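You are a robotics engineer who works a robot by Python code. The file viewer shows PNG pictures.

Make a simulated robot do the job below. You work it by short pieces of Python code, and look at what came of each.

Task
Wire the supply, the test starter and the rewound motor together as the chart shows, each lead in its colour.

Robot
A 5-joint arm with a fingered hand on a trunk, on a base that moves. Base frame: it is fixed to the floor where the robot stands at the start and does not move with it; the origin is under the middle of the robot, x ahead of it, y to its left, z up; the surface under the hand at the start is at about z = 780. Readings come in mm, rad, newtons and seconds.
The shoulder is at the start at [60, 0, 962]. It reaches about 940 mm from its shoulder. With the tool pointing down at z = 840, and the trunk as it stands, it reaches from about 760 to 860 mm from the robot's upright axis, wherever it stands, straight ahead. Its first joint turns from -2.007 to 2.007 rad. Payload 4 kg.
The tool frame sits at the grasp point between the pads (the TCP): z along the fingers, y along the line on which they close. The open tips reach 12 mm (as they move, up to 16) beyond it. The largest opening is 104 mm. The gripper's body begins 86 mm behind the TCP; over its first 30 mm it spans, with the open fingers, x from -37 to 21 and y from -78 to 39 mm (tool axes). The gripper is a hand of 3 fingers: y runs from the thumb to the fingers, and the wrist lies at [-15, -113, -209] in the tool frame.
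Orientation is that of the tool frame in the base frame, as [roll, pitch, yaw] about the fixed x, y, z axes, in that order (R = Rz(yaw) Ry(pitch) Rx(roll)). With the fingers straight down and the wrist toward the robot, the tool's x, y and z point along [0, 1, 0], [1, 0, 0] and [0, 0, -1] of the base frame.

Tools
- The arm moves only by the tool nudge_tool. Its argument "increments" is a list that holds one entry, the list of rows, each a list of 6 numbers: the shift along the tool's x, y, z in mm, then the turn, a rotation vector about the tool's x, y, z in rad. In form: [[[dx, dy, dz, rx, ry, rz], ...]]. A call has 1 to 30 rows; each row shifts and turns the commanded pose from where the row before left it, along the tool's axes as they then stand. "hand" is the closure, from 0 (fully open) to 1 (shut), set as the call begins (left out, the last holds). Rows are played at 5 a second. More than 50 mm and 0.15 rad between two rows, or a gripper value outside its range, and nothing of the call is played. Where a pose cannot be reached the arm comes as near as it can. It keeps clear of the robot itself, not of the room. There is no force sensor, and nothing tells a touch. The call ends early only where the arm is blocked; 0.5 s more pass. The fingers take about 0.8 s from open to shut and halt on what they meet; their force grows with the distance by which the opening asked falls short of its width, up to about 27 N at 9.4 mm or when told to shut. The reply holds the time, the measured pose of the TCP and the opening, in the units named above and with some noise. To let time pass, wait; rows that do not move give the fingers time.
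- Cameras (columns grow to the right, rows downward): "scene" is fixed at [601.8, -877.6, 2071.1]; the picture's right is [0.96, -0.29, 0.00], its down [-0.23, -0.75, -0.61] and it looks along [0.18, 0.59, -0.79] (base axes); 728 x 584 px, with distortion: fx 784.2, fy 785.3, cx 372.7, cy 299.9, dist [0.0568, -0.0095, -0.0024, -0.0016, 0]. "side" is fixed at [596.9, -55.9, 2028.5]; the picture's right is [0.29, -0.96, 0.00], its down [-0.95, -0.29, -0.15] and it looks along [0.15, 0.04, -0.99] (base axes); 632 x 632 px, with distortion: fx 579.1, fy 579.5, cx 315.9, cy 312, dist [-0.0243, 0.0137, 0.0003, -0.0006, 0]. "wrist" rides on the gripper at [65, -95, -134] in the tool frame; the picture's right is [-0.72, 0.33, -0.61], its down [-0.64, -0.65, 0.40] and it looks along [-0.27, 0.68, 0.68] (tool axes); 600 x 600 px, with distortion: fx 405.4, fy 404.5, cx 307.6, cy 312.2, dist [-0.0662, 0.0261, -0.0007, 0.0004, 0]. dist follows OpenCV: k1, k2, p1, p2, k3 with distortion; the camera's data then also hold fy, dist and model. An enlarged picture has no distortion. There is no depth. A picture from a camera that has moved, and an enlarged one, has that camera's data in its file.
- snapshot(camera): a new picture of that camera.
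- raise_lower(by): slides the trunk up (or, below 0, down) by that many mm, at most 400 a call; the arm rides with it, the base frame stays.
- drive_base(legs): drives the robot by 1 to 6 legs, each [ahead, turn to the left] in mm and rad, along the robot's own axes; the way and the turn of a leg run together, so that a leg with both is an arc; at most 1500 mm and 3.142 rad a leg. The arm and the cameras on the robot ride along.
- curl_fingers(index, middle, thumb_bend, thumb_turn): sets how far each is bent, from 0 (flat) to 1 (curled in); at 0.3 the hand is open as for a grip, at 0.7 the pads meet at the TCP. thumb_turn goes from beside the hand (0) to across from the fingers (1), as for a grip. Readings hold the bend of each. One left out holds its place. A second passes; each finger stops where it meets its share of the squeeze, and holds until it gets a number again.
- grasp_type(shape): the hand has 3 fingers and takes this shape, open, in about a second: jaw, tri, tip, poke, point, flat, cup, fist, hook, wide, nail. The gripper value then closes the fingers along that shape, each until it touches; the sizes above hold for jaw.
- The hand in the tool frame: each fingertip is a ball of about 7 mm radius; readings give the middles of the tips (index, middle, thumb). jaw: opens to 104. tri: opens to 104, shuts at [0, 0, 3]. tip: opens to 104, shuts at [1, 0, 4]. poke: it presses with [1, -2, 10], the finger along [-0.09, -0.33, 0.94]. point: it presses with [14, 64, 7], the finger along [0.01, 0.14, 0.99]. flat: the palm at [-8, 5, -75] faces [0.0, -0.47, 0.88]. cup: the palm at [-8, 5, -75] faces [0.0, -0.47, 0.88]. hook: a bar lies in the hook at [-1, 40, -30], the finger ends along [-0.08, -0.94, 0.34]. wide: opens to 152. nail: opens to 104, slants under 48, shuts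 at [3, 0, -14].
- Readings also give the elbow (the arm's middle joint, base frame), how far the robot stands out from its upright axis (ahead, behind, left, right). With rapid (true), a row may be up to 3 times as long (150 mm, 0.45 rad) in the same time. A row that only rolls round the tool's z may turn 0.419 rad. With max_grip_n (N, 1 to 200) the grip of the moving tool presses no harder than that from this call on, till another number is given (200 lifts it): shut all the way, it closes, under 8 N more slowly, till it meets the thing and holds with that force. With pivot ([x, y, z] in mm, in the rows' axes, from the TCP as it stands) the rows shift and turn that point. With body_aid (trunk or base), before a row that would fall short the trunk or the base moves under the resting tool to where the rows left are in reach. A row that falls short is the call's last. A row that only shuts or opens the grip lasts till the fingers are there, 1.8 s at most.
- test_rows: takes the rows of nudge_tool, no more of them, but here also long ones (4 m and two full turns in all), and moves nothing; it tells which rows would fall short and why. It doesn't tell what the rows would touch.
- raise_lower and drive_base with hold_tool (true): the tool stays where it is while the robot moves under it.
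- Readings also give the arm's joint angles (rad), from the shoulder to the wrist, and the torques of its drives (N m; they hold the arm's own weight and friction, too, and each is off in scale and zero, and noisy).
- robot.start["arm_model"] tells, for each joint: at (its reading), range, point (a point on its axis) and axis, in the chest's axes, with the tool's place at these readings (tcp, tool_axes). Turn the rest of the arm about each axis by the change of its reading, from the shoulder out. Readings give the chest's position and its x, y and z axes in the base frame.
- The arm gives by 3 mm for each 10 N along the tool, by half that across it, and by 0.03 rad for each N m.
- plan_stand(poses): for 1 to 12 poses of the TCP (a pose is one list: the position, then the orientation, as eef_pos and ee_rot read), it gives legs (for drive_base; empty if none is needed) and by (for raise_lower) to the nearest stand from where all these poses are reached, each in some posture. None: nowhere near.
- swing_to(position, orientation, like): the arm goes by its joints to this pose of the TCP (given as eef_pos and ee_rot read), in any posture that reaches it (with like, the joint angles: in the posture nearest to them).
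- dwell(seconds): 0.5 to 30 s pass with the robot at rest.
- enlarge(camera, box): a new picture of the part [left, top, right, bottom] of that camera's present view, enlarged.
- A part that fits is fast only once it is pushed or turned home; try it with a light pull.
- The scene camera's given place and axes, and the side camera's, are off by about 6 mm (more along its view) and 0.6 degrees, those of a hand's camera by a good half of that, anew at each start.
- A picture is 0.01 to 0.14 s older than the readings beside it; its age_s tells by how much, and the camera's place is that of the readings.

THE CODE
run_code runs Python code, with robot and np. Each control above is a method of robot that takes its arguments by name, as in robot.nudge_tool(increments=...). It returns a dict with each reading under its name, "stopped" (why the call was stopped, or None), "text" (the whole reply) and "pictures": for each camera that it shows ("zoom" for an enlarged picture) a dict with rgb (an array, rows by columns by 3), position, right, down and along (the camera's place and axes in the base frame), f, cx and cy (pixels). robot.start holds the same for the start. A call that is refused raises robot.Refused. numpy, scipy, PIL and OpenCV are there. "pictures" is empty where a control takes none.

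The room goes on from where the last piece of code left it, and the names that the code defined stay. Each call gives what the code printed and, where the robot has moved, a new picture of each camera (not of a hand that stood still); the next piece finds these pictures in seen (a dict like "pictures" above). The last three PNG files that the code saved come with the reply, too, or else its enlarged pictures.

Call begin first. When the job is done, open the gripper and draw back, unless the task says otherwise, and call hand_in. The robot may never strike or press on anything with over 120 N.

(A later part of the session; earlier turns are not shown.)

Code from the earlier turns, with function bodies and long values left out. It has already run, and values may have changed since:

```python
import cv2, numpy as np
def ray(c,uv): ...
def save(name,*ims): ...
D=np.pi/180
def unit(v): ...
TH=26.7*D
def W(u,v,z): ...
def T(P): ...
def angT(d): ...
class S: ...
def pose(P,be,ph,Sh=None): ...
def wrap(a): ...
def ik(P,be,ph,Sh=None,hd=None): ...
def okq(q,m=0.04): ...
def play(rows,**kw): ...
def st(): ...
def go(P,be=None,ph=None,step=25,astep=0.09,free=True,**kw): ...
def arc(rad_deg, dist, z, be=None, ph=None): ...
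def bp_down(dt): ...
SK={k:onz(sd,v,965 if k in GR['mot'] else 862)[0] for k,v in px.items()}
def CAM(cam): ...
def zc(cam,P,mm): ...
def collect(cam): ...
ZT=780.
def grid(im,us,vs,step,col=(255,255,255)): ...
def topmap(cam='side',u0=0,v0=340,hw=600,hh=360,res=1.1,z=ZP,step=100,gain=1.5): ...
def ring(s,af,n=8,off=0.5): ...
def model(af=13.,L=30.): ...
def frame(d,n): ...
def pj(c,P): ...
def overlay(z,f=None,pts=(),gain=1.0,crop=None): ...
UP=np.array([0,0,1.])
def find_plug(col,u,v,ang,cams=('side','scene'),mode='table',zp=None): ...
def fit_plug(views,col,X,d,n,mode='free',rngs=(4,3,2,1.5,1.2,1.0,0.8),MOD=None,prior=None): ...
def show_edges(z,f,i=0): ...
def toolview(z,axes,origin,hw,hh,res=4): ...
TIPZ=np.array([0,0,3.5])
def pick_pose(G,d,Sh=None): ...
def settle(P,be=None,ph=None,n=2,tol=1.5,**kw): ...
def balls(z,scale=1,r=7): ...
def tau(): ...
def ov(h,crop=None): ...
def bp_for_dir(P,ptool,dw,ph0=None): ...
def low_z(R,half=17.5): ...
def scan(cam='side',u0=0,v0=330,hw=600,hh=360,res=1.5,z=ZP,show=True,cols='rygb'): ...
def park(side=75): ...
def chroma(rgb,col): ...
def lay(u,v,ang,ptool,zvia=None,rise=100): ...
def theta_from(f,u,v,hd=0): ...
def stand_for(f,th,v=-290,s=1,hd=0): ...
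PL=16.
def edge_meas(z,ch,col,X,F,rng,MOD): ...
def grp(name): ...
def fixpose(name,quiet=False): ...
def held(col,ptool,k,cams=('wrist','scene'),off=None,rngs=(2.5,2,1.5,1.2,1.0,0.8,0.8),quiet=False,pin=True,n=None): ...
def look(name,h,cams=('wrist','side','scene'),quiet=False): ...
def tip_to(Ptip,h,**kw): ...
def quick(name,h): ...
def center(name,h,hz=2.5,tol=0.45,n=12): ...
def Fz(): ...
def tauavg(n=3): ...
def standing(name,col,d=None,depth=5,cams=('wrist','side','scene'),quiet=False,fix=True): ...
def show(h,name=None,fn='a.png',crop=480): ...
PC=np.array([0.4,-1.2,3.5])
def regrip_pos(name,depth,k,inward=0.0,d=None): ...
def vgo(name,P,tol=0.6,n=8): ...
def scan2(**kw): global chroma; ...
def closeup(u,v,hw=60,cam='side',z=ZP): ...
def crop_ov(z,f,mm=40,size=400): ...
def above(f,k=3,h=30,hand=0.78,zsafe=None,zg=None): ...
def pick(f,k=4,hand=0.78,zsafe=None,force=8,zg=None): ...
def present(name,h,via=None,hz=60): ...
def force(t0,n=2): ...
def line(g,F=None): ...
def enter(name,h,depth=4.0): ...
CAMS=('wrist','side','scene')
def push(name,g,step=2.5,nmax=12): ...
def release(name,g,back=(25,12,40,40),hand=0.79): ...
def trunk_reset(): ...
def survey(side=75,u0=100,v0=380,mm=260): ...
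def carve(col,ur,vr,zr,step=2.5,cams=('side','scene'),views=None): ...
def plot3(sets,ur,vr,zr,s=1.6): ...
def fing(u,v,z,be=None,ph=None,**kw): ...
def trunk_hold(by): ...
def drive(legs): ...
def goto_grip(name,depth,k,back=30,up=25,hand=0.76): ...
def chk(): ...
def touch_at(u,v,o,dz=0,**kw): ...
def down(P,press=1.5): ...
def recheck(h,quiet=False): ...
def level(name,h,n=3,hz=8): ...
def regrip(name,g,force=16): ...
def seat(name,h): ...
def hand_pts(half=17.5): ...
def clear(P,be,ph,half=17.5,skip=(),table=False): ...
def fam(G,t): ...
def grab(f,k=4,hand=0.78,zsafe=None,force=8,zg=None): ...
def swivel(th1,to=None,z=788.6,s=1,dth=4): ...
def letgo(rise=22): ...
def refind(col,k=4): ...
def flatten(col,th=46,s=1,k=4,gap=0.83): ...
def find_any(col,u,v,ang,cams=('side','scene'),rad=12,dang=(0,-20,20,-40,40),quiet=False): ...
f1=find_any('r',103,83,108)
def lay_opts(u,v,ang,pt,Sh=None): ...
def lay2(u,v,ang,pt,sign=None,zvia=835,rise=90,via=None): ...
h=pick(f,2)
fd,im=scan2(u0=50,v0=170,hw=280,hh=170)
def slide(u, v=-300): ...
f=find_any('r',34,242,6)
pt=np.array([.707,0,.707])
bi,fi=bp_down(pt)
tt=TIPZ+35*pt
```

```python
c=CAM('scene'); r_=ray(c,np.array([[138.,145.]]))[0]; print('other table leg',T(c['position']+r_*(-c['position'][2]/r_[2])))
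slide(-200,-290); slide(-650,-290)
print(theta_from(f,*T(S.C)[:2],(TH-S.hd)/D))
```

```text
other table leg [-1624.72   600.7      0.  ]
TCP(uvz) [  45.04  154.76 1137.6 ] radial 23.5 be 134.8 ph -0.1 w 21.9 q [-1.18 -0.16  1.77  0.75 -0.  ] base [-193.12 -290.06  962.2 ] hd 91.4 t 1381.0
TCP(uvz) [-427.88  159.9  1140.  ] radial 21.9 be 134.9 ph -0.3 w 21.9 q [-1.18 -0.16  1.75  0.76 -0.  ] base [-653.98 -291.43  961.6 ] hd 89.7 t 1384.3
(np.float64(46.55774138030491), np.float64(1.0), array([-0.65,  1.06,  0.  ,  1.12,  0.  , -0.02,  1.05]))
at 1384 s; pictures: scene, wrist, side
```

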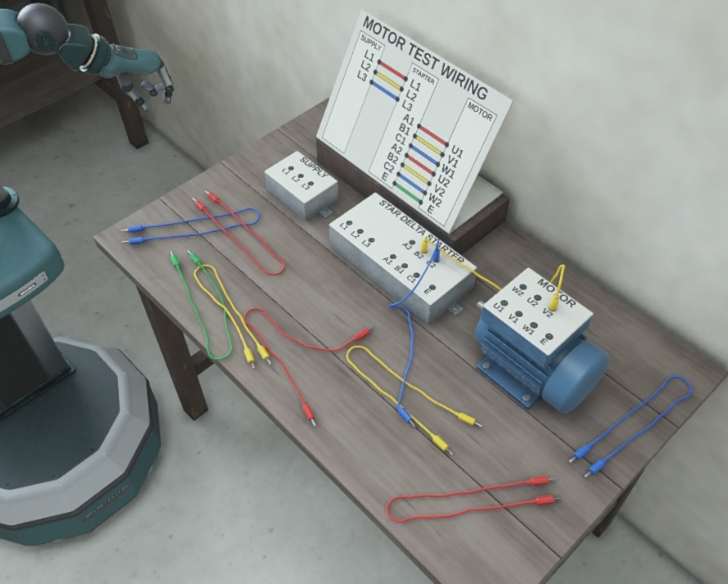

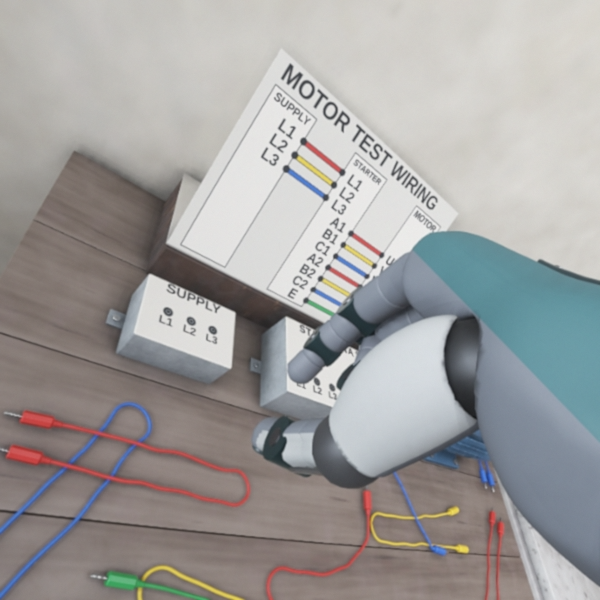

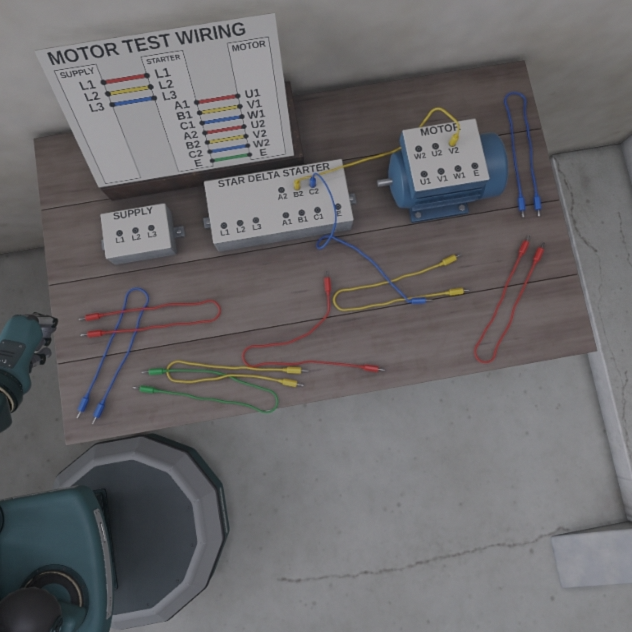

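```python
go(W(-150,150,900),128*D,40*D,step=40,astep=0.13)
h=pick(f,4); save('a.png',h['pre'],*ov(h))
```

```text
pick theta 46.2 s 1.0 be 123.6 ph 60.0 q [-0.65  1.05  0.    1.13  0.   -0.02  1.05]
wrist check [0.2  1.55 0.  ] [37] dy 0.8
down err [-0.09 -0.08  1.77] Fz 4.6
lifted 6.0 [[0.8, 11.3, 4.3], [-8.5, -2.9, -54.4], [0.9, -12.4, 2.4]]
held: theta 46.3 pt [ 0.69 -0.    0.72] k 4.1 off [-1.94 -0.82  1.85] tt [22.34 -0.97 30.75] [48] 44 dil [0.06]
at 1397 s; pictures: scene, wrist, side, a.png
```

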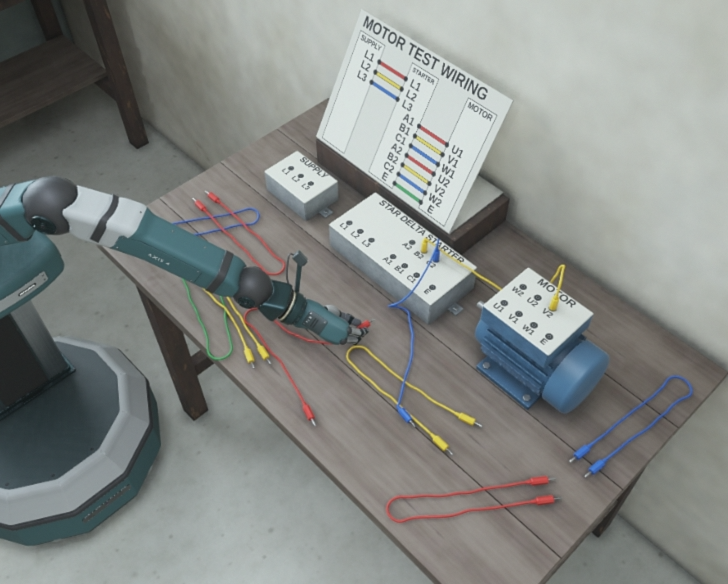

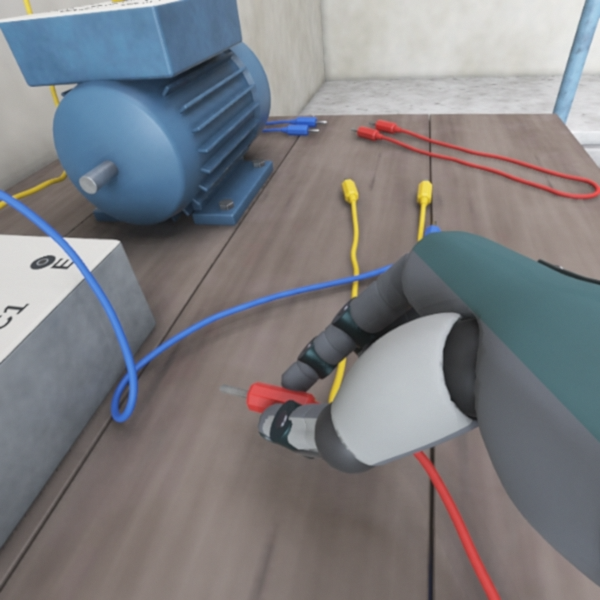

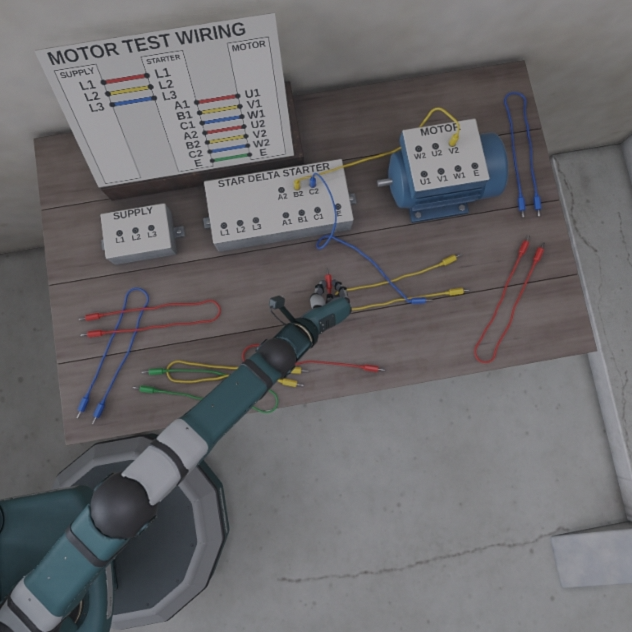

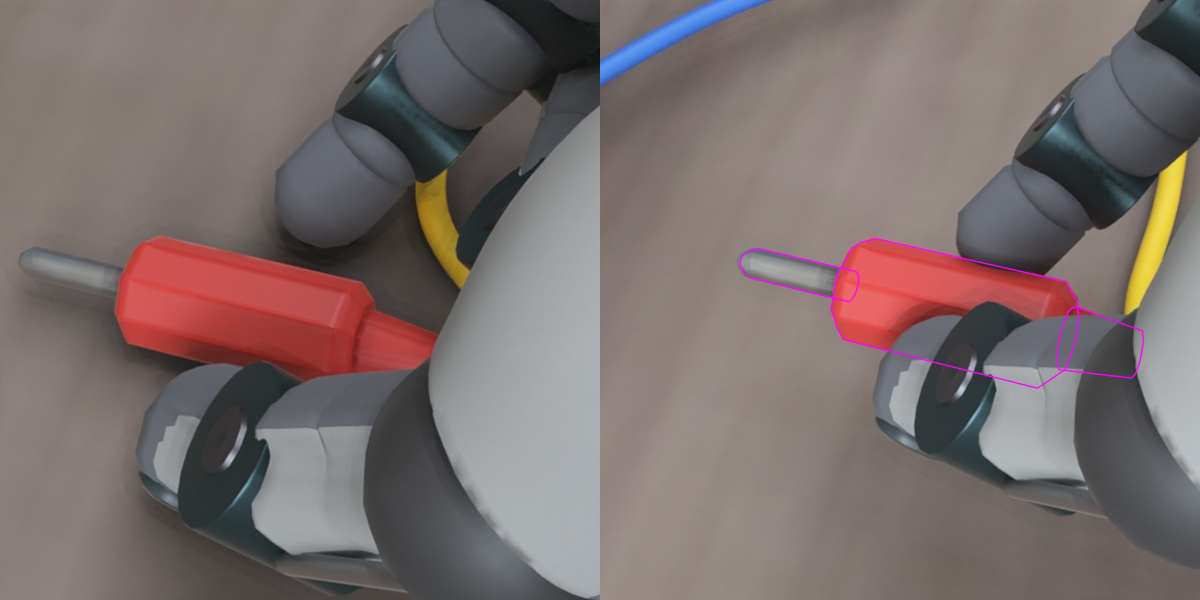

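```python
go(W(-10,230,870),step=15); go(W(-130,210,900),step=20); chk(); slide(-380,-290); chk()
go(W(0,250,945),step=20); bi,fi=bp_down(h['pt']); go(S.Pc,bi,fi,astep=0.1); h=recheck(h)
tip_to(SK['A2']+[0,0,45],h,step=15); h=recheck(h); tip_to(SK['A2']+[0,0,14],h,step=10); h=look('A2',h); show(h,'A2')
```

```text
TCP(uvz) [143.07 211.69 899.  ] radial 45.9 be 123.9 ph 59.9 w 8.2 q [-0.76  0.51  1.78 -0.13  1.04] base [-379.65 -289.71  962.1 ] hd 89.7 t 1402.6
big err [-3.58 -2.06  2.8 ]
held: theta 30.6 pt [0.86 0.01 0.51] k 4.2 off [-2.78 -0.75  4.71] tt [27.54 -0.5  26.14] [41] 39 dil [-0.04]
held: theta 29.8 pt [0.86 0.09 0.49] k 4.5 off [-3.28 -0.71  5.87] tt [27.41  2.52 26.92] [40] 38 dil [-0.06]
fixpose ['L2', 'L3', 'A1', 'B1', 'C1', 'A2'] d [-0.55  0.12 -0.07] [ 0.1   0.03 -0.06] rms 0.04
held: theta 27.1 pt [0.89 0.09 0.45] k 4.3 off [-2.61 -1.4   5.36] tt [28.65  1.68 24.88] [38, 27, 29] 84 dil [-0.14 -0.03  0.21]
A2 tip-socket [-2.17 -0.82 13.68] tilt [-1.99 -1.46] w 7.2 P-Pc [-0.78  0.77 -0.29]
at 1416 s; pictures: scene, wrist, side, a.png
```

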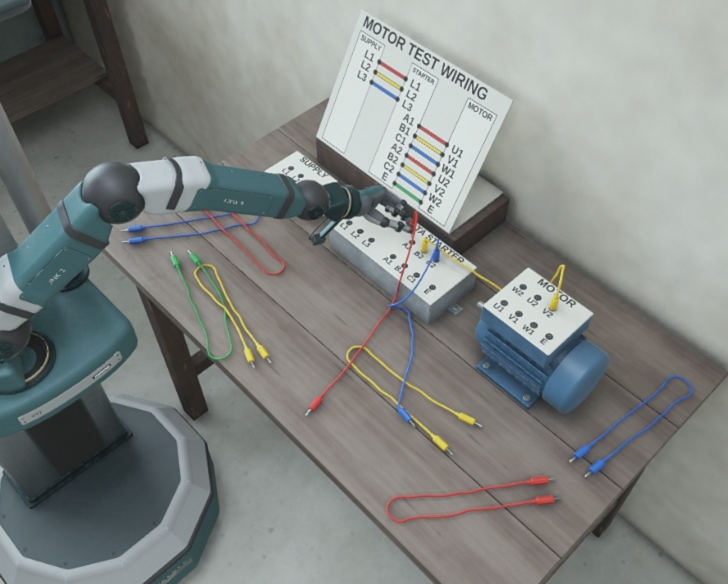

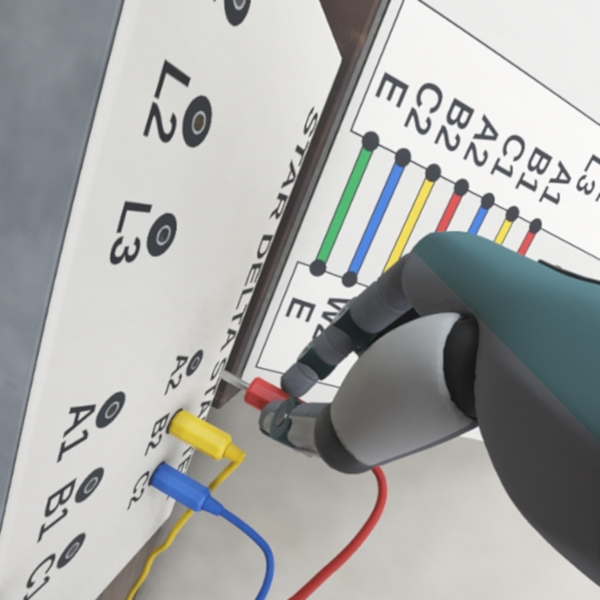

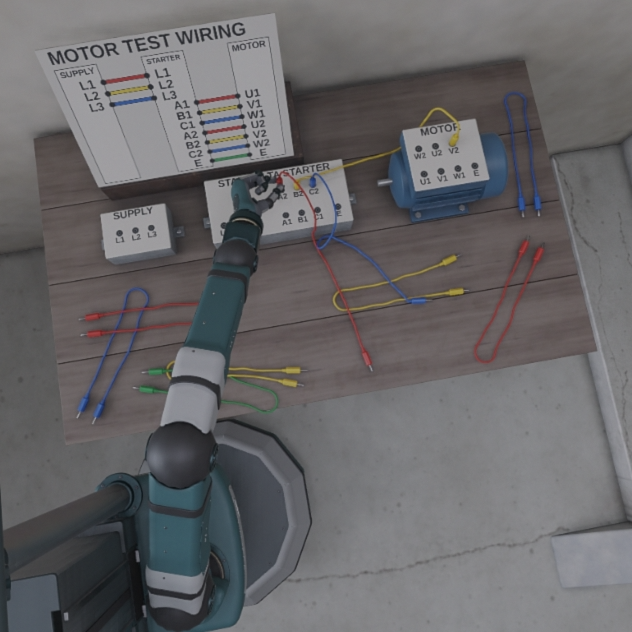

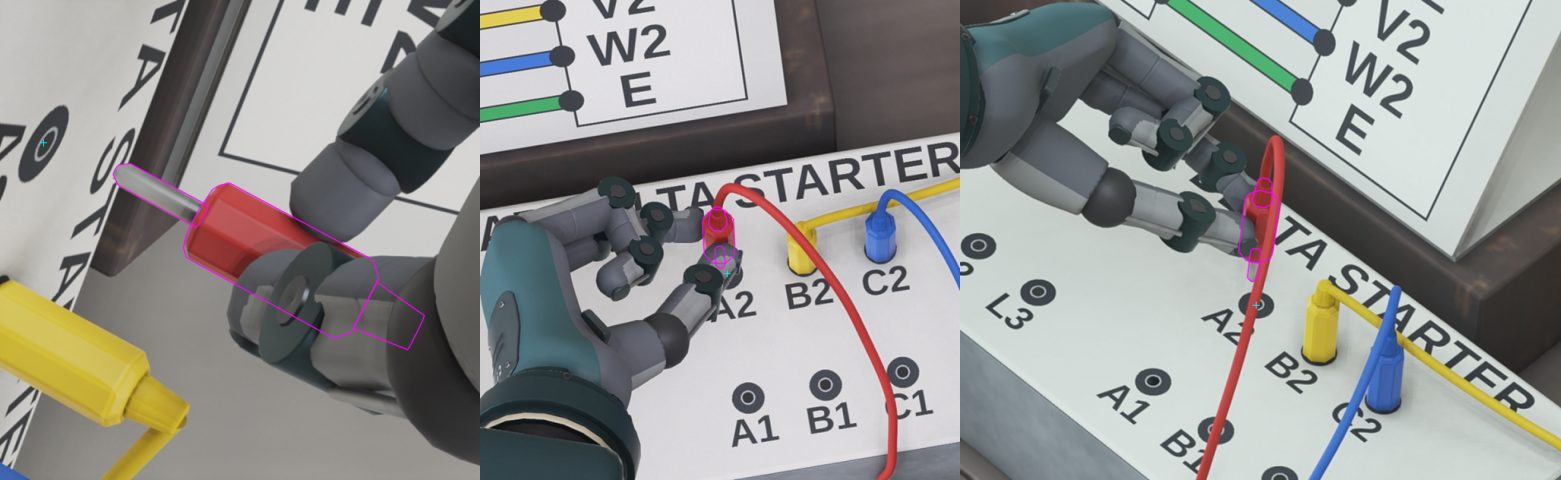

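```python
def regrip(name,g,force=16,th=None,inward=0.4):
    play([[0]*6]*3,hand=0.78); g=standing(name,g['col'],depth=max(g['depth'],3),quiet=True,cams=CAMS); print('open:',end=''); line(g)
    if g['depth']<2 or np.hypot(*g['tilt'])>14: raise Exception('plug not standing')
    dn=pose(S.Pc,S.be,S.ph).T@(-UP); th0=np.degrees(np.arctan2(dn[2],dn[0]))
    be,ph=S.be,S.ph
    if th is not None or not 35<th0<50:
        th=float(np.clip(th0,38,46)) if th is None else th; be,ph=bp_down([np.cos(th*D),0,np.sin(th*D)])
    d=unit(g['d']*0.5-UP*0.5); P=S.Pc
    for i in range(2):
        R=pose(P,be,ph); hdir=unit(R[:,2]*[1,1,0]); P=SK[name]-(PL-g['depth']+15+6)*d+inward*hdir-R@PC
    if abs(be-S.be)+abs(ph-S.ph)>0.01: go(P,be,ph,free=False,astep=0.05)
    vgo(name,P)
    play([[0]*6]*4,hand=1.0,max_grip_n=force); g=standing(name,g['col'],depth=g['depth'],quiet=True,cams=CAMS); print('regripped:',end=''); line(g); return g
print(clear(S.Pc-[0,0,19],S.be,S.ph,13))
g,ok=seat('A2',h); print(ok); show(g,'A2')
```

```text
[('starter', 21.1, 0), ('B2', 21.2, 1), ('chartbase', 40.8, 2)]
A2 tip-socket [-0.97  0.59  8.07] tilt [0.61 0.04] w 7.2 P-Pc [-1.17  0.52  0.14]
  e [-0.67  0.08  4.2 ]
  e [ 0.1  -0.27  2.09]
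  depth 3.3 tilt [-0.6  0.3] k 4.2 off [-2.7 -1.6  5.4] [45, 25, 31] 96 w 6.6 F [0.1 0.3 0.7] give 1.1
open:  depth 3.2 tilt [-5.   3.5] k 3.3 off [-2.4 -4.4  7. ] [59, 34, 32] 119 w 22.7 F None give 0.8
vgo 1 [ 0.49  0.4  -0.47]
regripped:  depth 3.2 tilt [-4.6  1.3] k 5.7 off [ 0.2 -1.7 -0.1] [64, 29, 41] 119 w 7.8 F None give 0.6
  depth 4.4 tilt [-4.1  0.4] k 5.1 off [-0.  -1.6  0.1] [64, 28, 41] 120 w 7.2 F [0.3 1.9 1.5] give 1.4
  depth 5.3 tilt [-3.6  0.2] k 4.8 off [-0.1 -1.5  0.2] [62, 28, 39] 118 w 7.2 F [0.1 1.7 4. ] give 2.6
  depth 8.6 tilt [-3.3  0.2] k 4.9 off [-0.  -1.4  0.1] [53, 28, 37] 106 w 7.3 F [0.1 1.3 2.9] give 1.9
  depth 8.8 tilt [-2.9  0.2] k 4.7 off [-0.  -1.2  0.1] [52, 28, 38] 107 w 6.8 F [-0.6  1.5  5.3] give 4.0
  depth 9.1 tilt [-3.4 -0.2] k 4.4 off [ 0.  -1.1 -0. ] [51, 29, 38] 100 w 6.8 F [-1.5  1.7  7.7] give 5.9
  depth 10.4 tilt [-2.7 -0.6] k 4.1 off [ 0. -1. -0.] [51, 29, 39] 107 w 6.9 F [-2.1  2.   9.5] give 6.8
  depth 11.1 tilt [-2.6 -0.5] k 3.9 off [ 0.  -0.9 -0. ] [51, 29, 36] 104 w 6.9 F [-2.5  1.7 11. ] give 8.4
  depth 15.6 tilt [-2.2 -0.1] k 4.1 off [ 0.3 -0.9 -0.3] [51, 30, 32] 103 w 6.8 F [-2.4  2.6  9.9] give 6.6
True
at 1450 s; pictures: scene, wrist, side, a.png
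```

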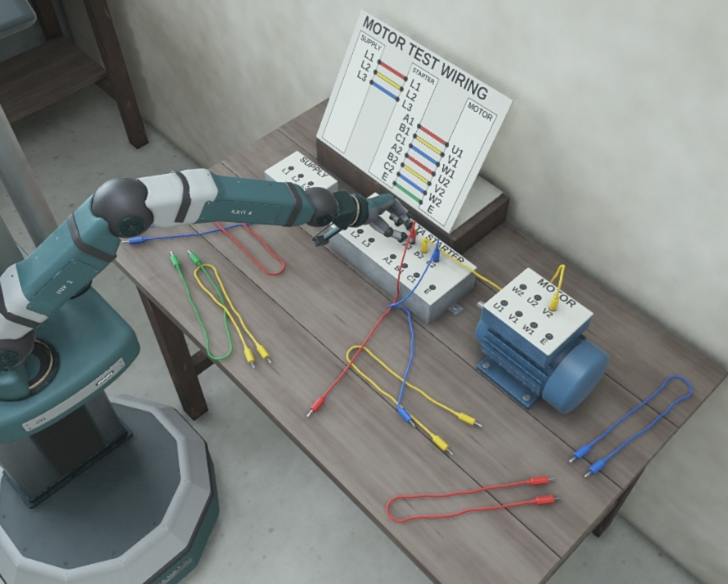

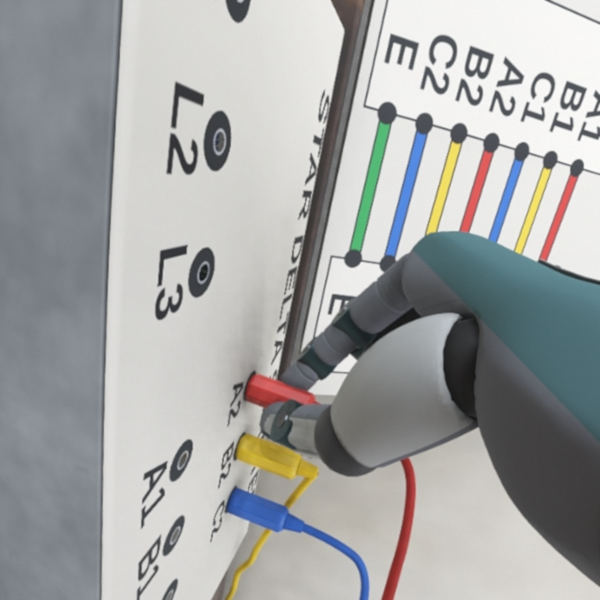

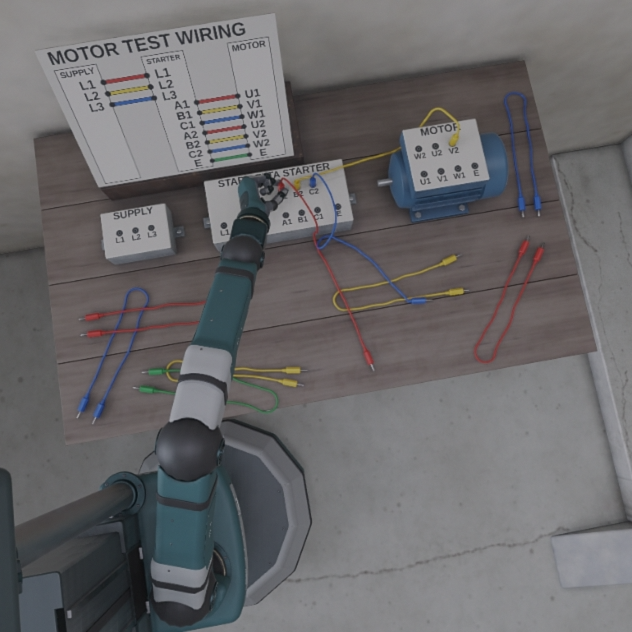

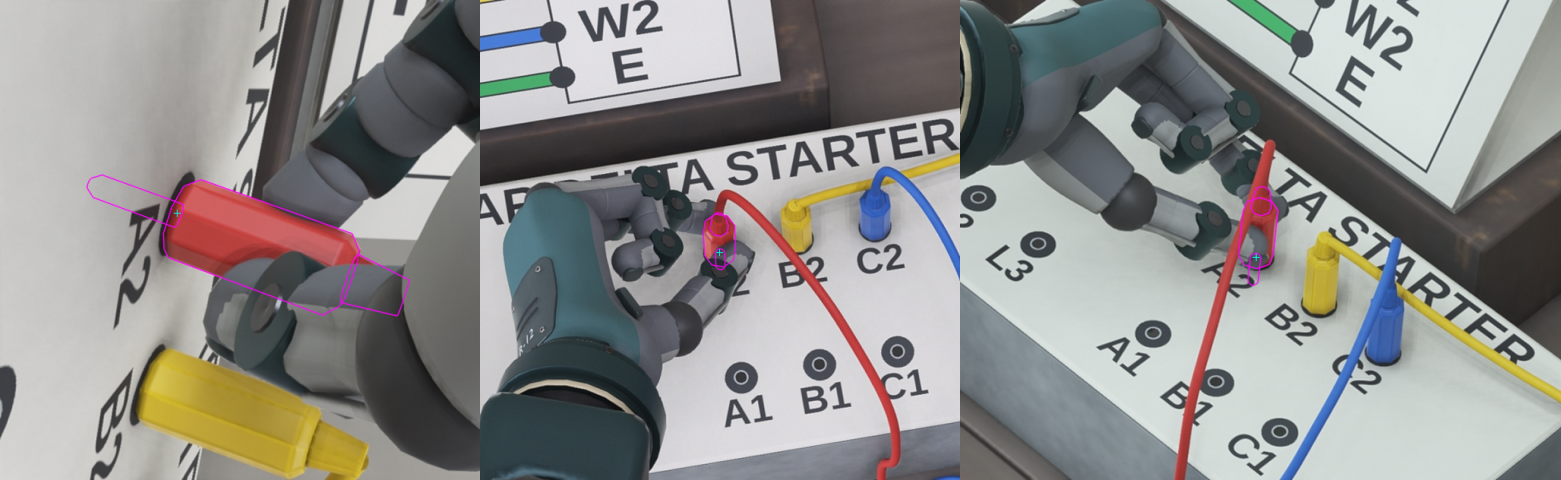

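```python
t=release('A2',g); trunk_reset(); go(W(-150,300,1000)); arc(-10,480,1100,135*D,0)
fd,im=scan2(u0=50,v0=260,hw=330,hh=260); print(fd); save('b.png',im); save('c.png',zc('scene',W(30,330,820),170))
```

```text
pull test: depth 15.5 give 0.3
A2 final depth 15.6 [-0.88  0.58] [84, 50, 48]
[('r', -30.4, 479.7, -175.0), ('r', 92.7, 72.3, 167.0), ('y', 5.7, 480.3, -169.0), ('y', 307.3, 251.7, 74.0), ('y', 307.2, 180.3, 92.0), ('y', -71.8, 72.0, 99.0), ('y', -83.0, 47.3, 111.0), ('b', 222.4, 174.4, 97.0)]
at 1462 s; pictures: scene, wrist, side, b.png, c.png
```

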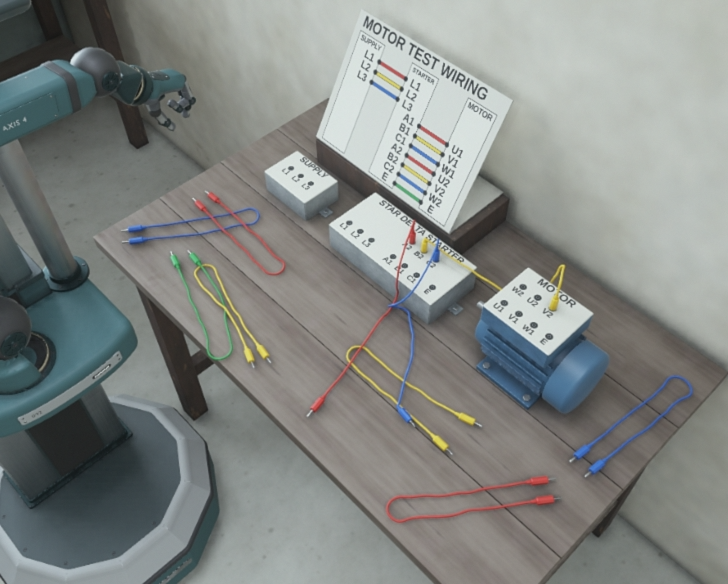

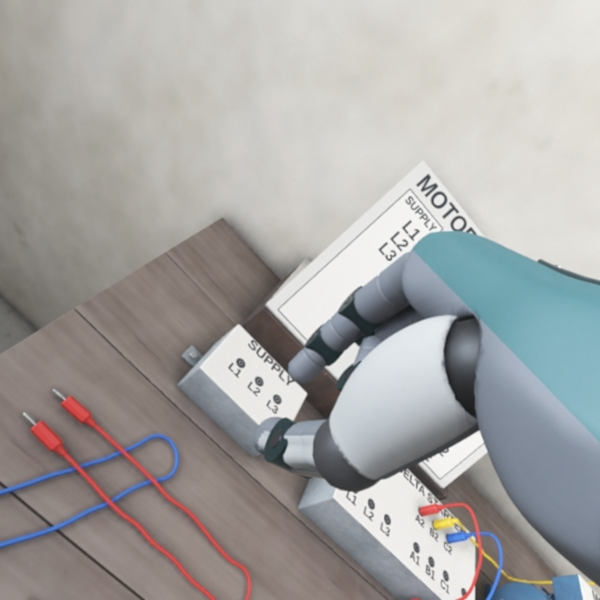

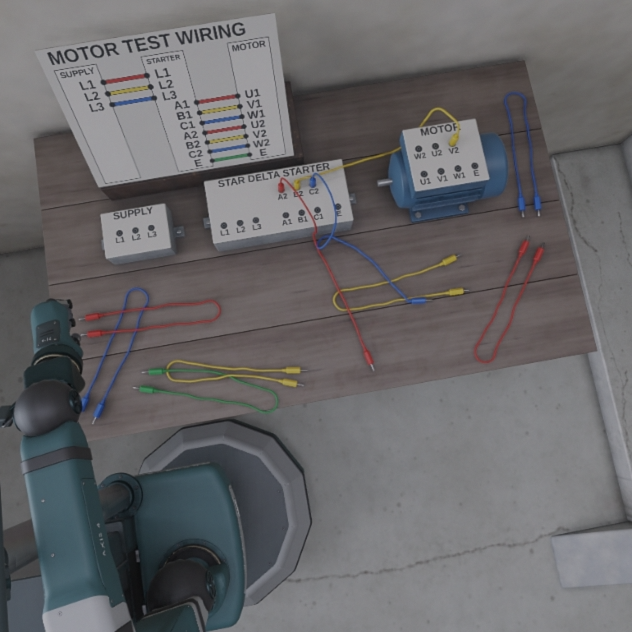

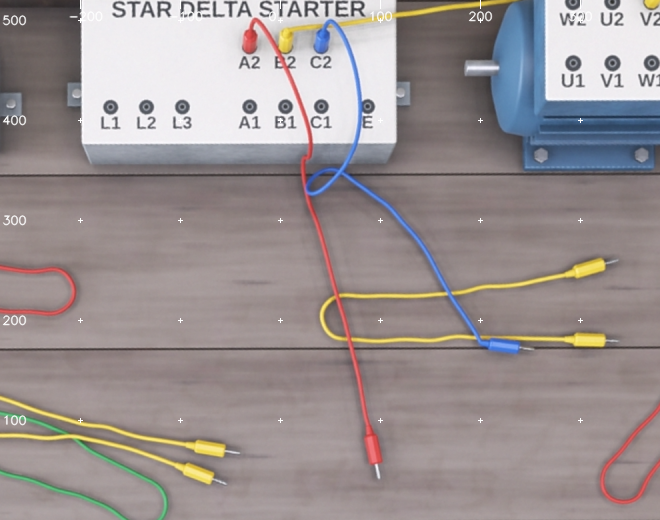

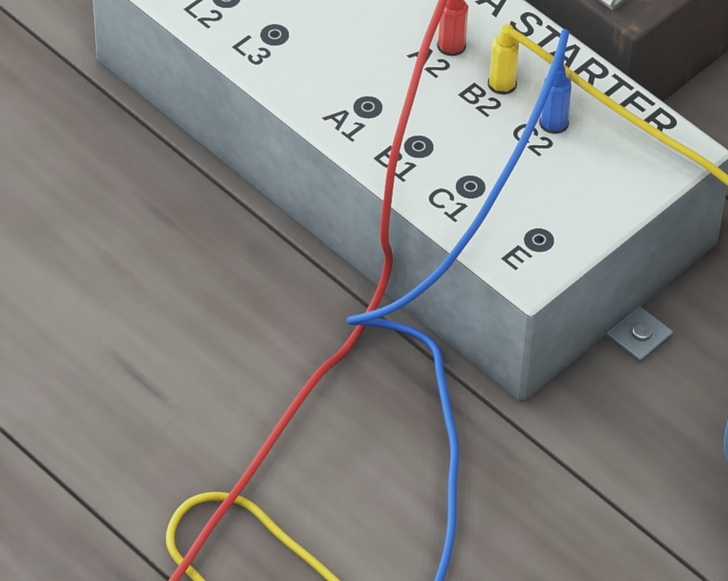

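```python
f=find_any('r',93,72,167); P,be,ph,pt=pick_pose(f['C'],f['d']); print(be/D,ph/D,pt,ik(P,be,ph))
for ang in (-90,-100,-110):
    o=lay_opts(-110,185,ang,pt); print(ang,o[o[:,2]>0][:2])
go(W(40,100,900),135*D,30*D,step=40,astep=0.13)
h=pick(f,2); save('a.png',h['pre'],*ov(h))
```

```text
r C [ 93.07  71.09 786.5 ] ang 168.1 [83, 68] 148 med 0.03
138.09698946026546 32.93205799107129 [-0.93  0.   -0.36] [-0.65  0.44  0.    2.11  0.   -0.14  0.57]
-90 [[ 21.31 210.   157.17  32.16  -8.79  11.66]
 [ 21.64 205.   160.09  28.9  -13.17  12.97]]
-100 [[ 23.24 205.   149.64  32.75 -14.71  13.41]
 [ 23.25 210.   146.77  36.69 -10.77  12.24]]
-110 [[ 23.78 160.   151.38   3.02 -53.63  22.88]
 [ 23.85 155.   151.49  -0.45 -57.34  23.71]]
pick theta -21.5 s -1.0 be 138.0 ph 33.2 q [-0.65  0.44  0.    2.11  0.   -0.14  0.58]
wrist check [-0.24  0.55  0.  ] [47] dy -0.4
down err [-0.1  -0.37  0.14] Fz 1.9
lifted 7.9 [[0.7, 10.4, 3.8], [-8.9, -3.6, -54.9], [1.0, -13.9, 3.8]]
held: theta -29.7 pt [-0.87  0.   -0.5 ] k 0.6 off [-1.88 -0.86  3.29] tt [-29.34  -0.86  -8.9 ] [47] 42 dil [0.03]
at 1474 s; pictures: scene, wrist, side, a.png
```

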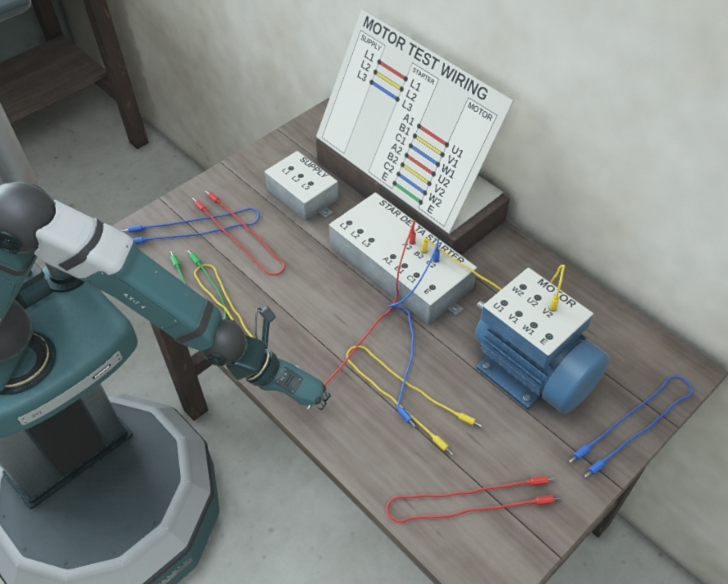

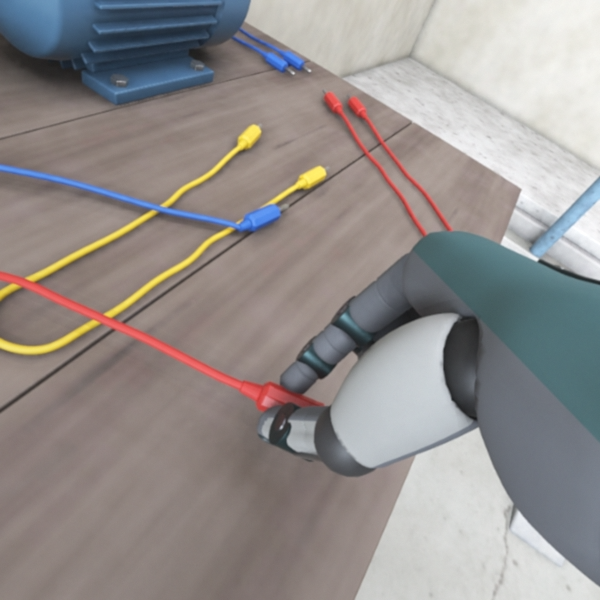

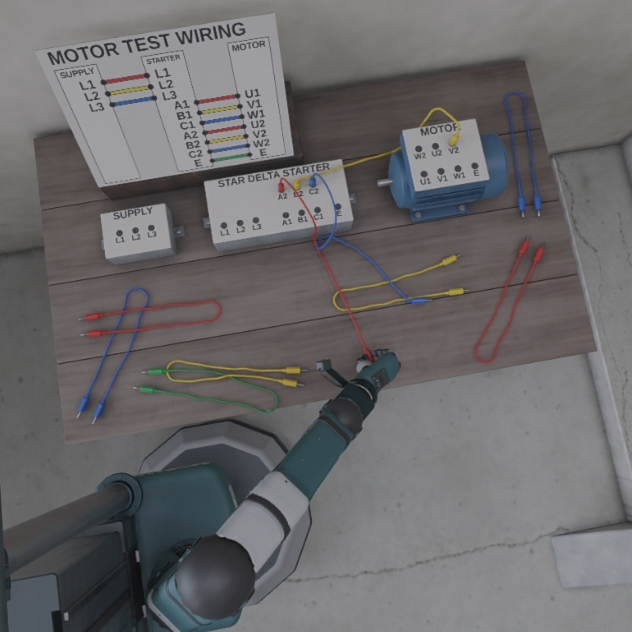

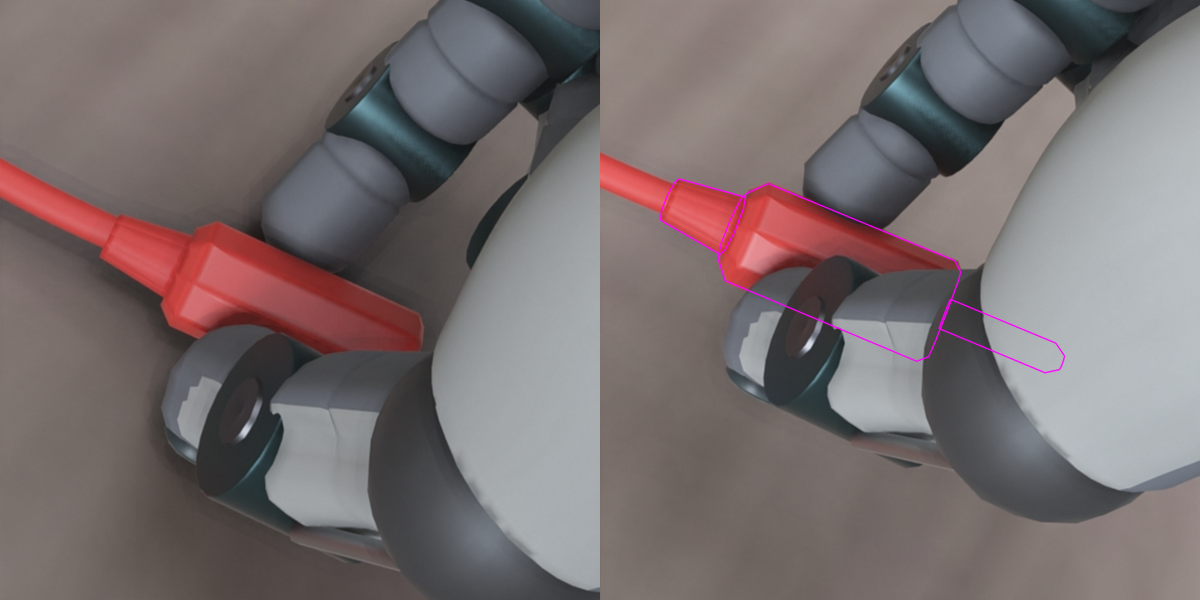

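```python
lay2(-110,180,-85,h['pt'],sign=1,via=(10,120),rise=80)
go(W(-200,120,980),140*D,0,astep=0.13,step=35); arc(-10,480,1100,135*D,0)
fd,im=scan2(u0=50,v0=260,hw=330,hh=260); print(fd); save('b.png',im); print(S.w)
```

```text
lay [ 22.5 210.  164.2  37.2  -7.9  11.4] [('starter', 115.2, 12), ('A2', 178.3, 13), ('B2', 181.9, 12)]
at release w 5.8 [-0.24  0.28 -0.84]
[('r', -30.5, 479.7, -176.0), ('r', -112.5, 181.2, -89.0), ('y', 5.6, 480.5, -169.0), ('y', 307.2, 251.7, 74.0), ('y', 307.2, 180.3, 92.0), ('y', -71.8, 72.0, 99.0), ('y', -83.2, 47.3, 110.0), ('b', 222.4, 174.4, 97.0)]
22.6
at 1496 s; pictures: scene, wrist, side, b.png
```

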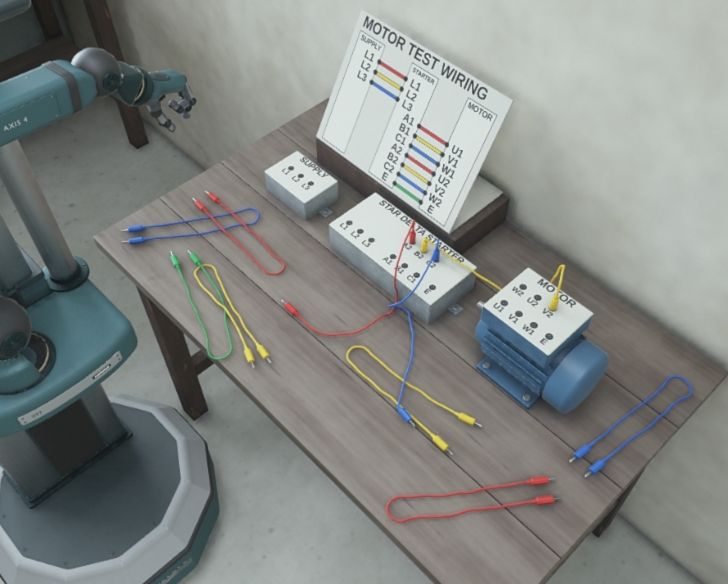

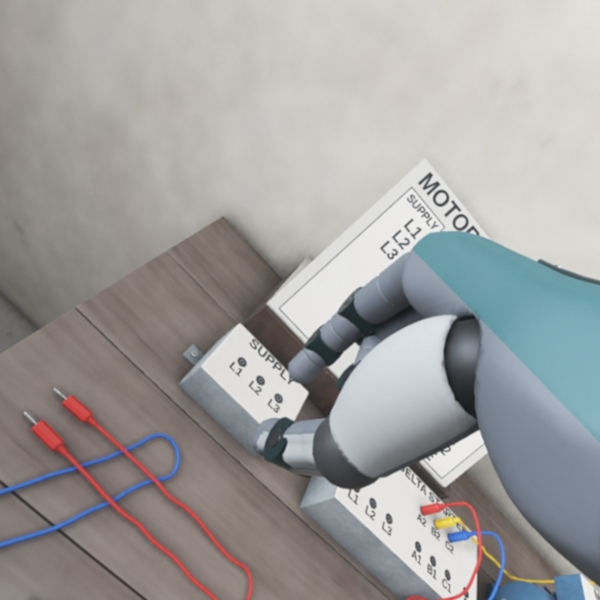

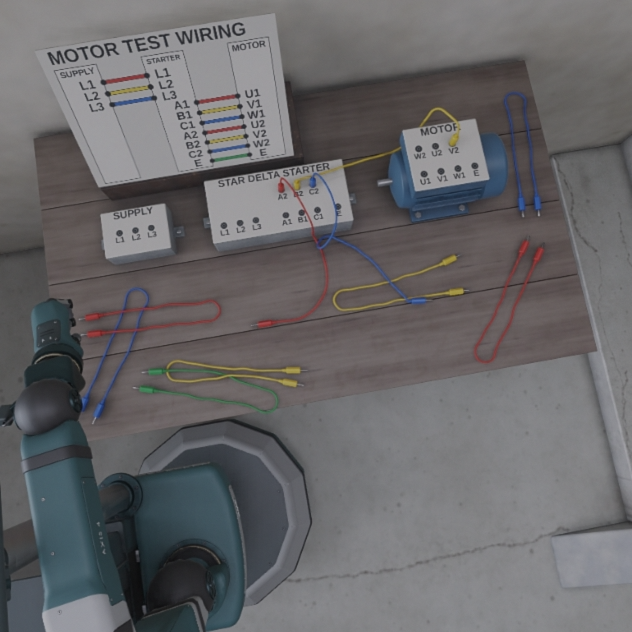

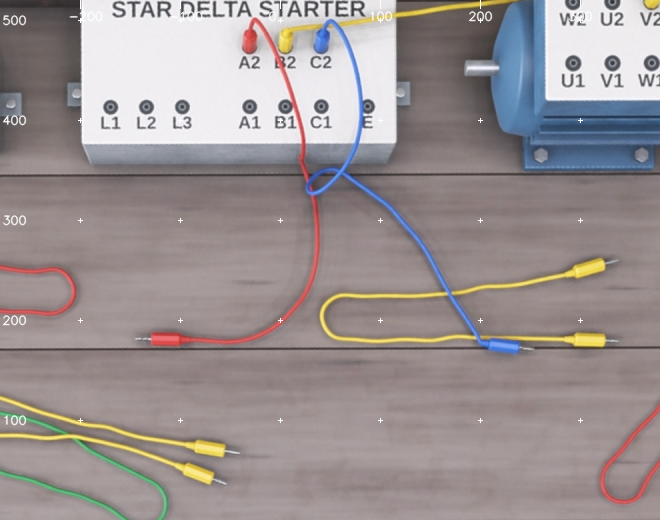

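```python
slide(0,-290)
f=find_any('r',-112,181,-89); P,be,ph,pt=pick_pose(f['C'],f['d']); print(be/D,ph/D,pt,ik(P,be,ph))
go(W(-80,170,900),be,ph,step=40,astep=0.13)
P,pt,a=grab(f,4); print(S.w)
swivel(56,to=(-128,205),z=787.8); h=held('r',[np.cos(40*D),0,np.sin(40*D)],4,cams=('wrist',),pin=False,off=np.array([0,-.8,0.])); b=ov(h)[0]
go(S.Pc+[0,0,8],step=4); go(S.Pc+[0,0,22],step=8); h=recheck(h); print(S.w)
save('a.png',a,b,*ov(h))
```

```text
TCP(uvz) [ -21.74  185.56 1099.3 ] radial -8.2 be 135.2 ph 0.2 w 22.6 q [-1.71 -0.16  1.87  0.65  0.01] base [   1.78 -287.79  963.  ] hd 89.8 t 1498.7
r C [-113.56  180.82  786.5 ] ang -88.9 [83, 76] 158 med 0.03
140.64366196412183 23.31967658018512 [ 0.97 -0.    0.25] [-1.87  0.34  0.    2.24  0.   -0.12  0.41]
pick theta 14.2 s 1.0 be 140.8 ph 22.7 q [-1.86  0.33  0.    2.24  0.   -0.12  0.4 ]
NOTE ["out of reach, approached as far as the arm can: row 1 (row 1: the arm would meet the robot's body; short by 9.0 mm and 0.017 rad)"]
big err [ 7.95 -2.93  1.24]
NOTE ["out of reach, approached as far as the arm can: row 1 (row 1: the arm would meet the robot's body; short by 20.0 mm and 0.0 rad)"]
big err [10.1  -2.   62.51]
NOTE ["out of reach, approached as far as the arm can: row 1 (row 1: the arm would meet the robot's body; short by 22.0 mm and 0.0 rad)"]
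big err [10.1  -2.   87.41]
NOTE ["out of reach, approached as far as the arm can: row 1 (row 1: the arm would meet the robot's body; short by 18.0 mm and 0.0 rad)"]
big err [10.01 -1.95 87.51]
NOTE ["out of reach, approached as far as the arm can: row 1 (row 1: the arm would meet the robot's body; short by 19.0 mm and 0.0 rad)"]
big err [10.01 -1.95 87.51]
wrist check [0.87 0.17 0.  ] [85] dy 1.4
NOTE ["out of reach, approached as far as the arm can: row 1 (row 1: the arm would meet the robot's body; short by 7.0 mm and 0.0 rad)"]
big err [  9.98  -2.79 101.51]
NOTE ["out of reach, approached as far as the arm can: row 1 (row 1: the arm would meet the robot's body; short by 4.0 mm and 0.0 rad)"]
big err [  9.98  -2.79 105.51]
down err [  8.64  -3.68 110.21] Fz -0.1
0.0
swivel clear ('starter', 125.9, 4)
swivelled w 0.0 [ 10.52  -3.5  110.54]
no fit
big err [  8.14  -5.33 110.94]
big err [ 6.51 -1.68 77.56]
Traceback (most recent call last):
  File "code118", line 6, in <module>
    go(S.Pc+[0,0,8],step=4); go(S.Pc+[0,0,22],step=8); h=recheck(h); print(S.w)
                                                         ~~~~~~~^^^
  File "code75", line 3, in recheck
    chk(); h2=held(h['col'],h['pt'],h['k'],cams=('wrist',),off=h['off'],pin=False,quiet=quiet); return h2 if 'X' in h2 and h2['inl']>25 else h
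    ~~~^^
  File "code67", line 4, in chk
    if S.w<3.5: raise Exception('plug lost, width %.1f'%S.w)
                ^^^^^^^^^^^^^^^^^^^^^^^^^^^^^^^^^^^^^^^^^^^^
Exception: plug lost, width 0.0
at 1514 s; pictures: scene, wrist, side, 2126_zoom.png, 2130_zoom.png, 2133_zoom.png
```

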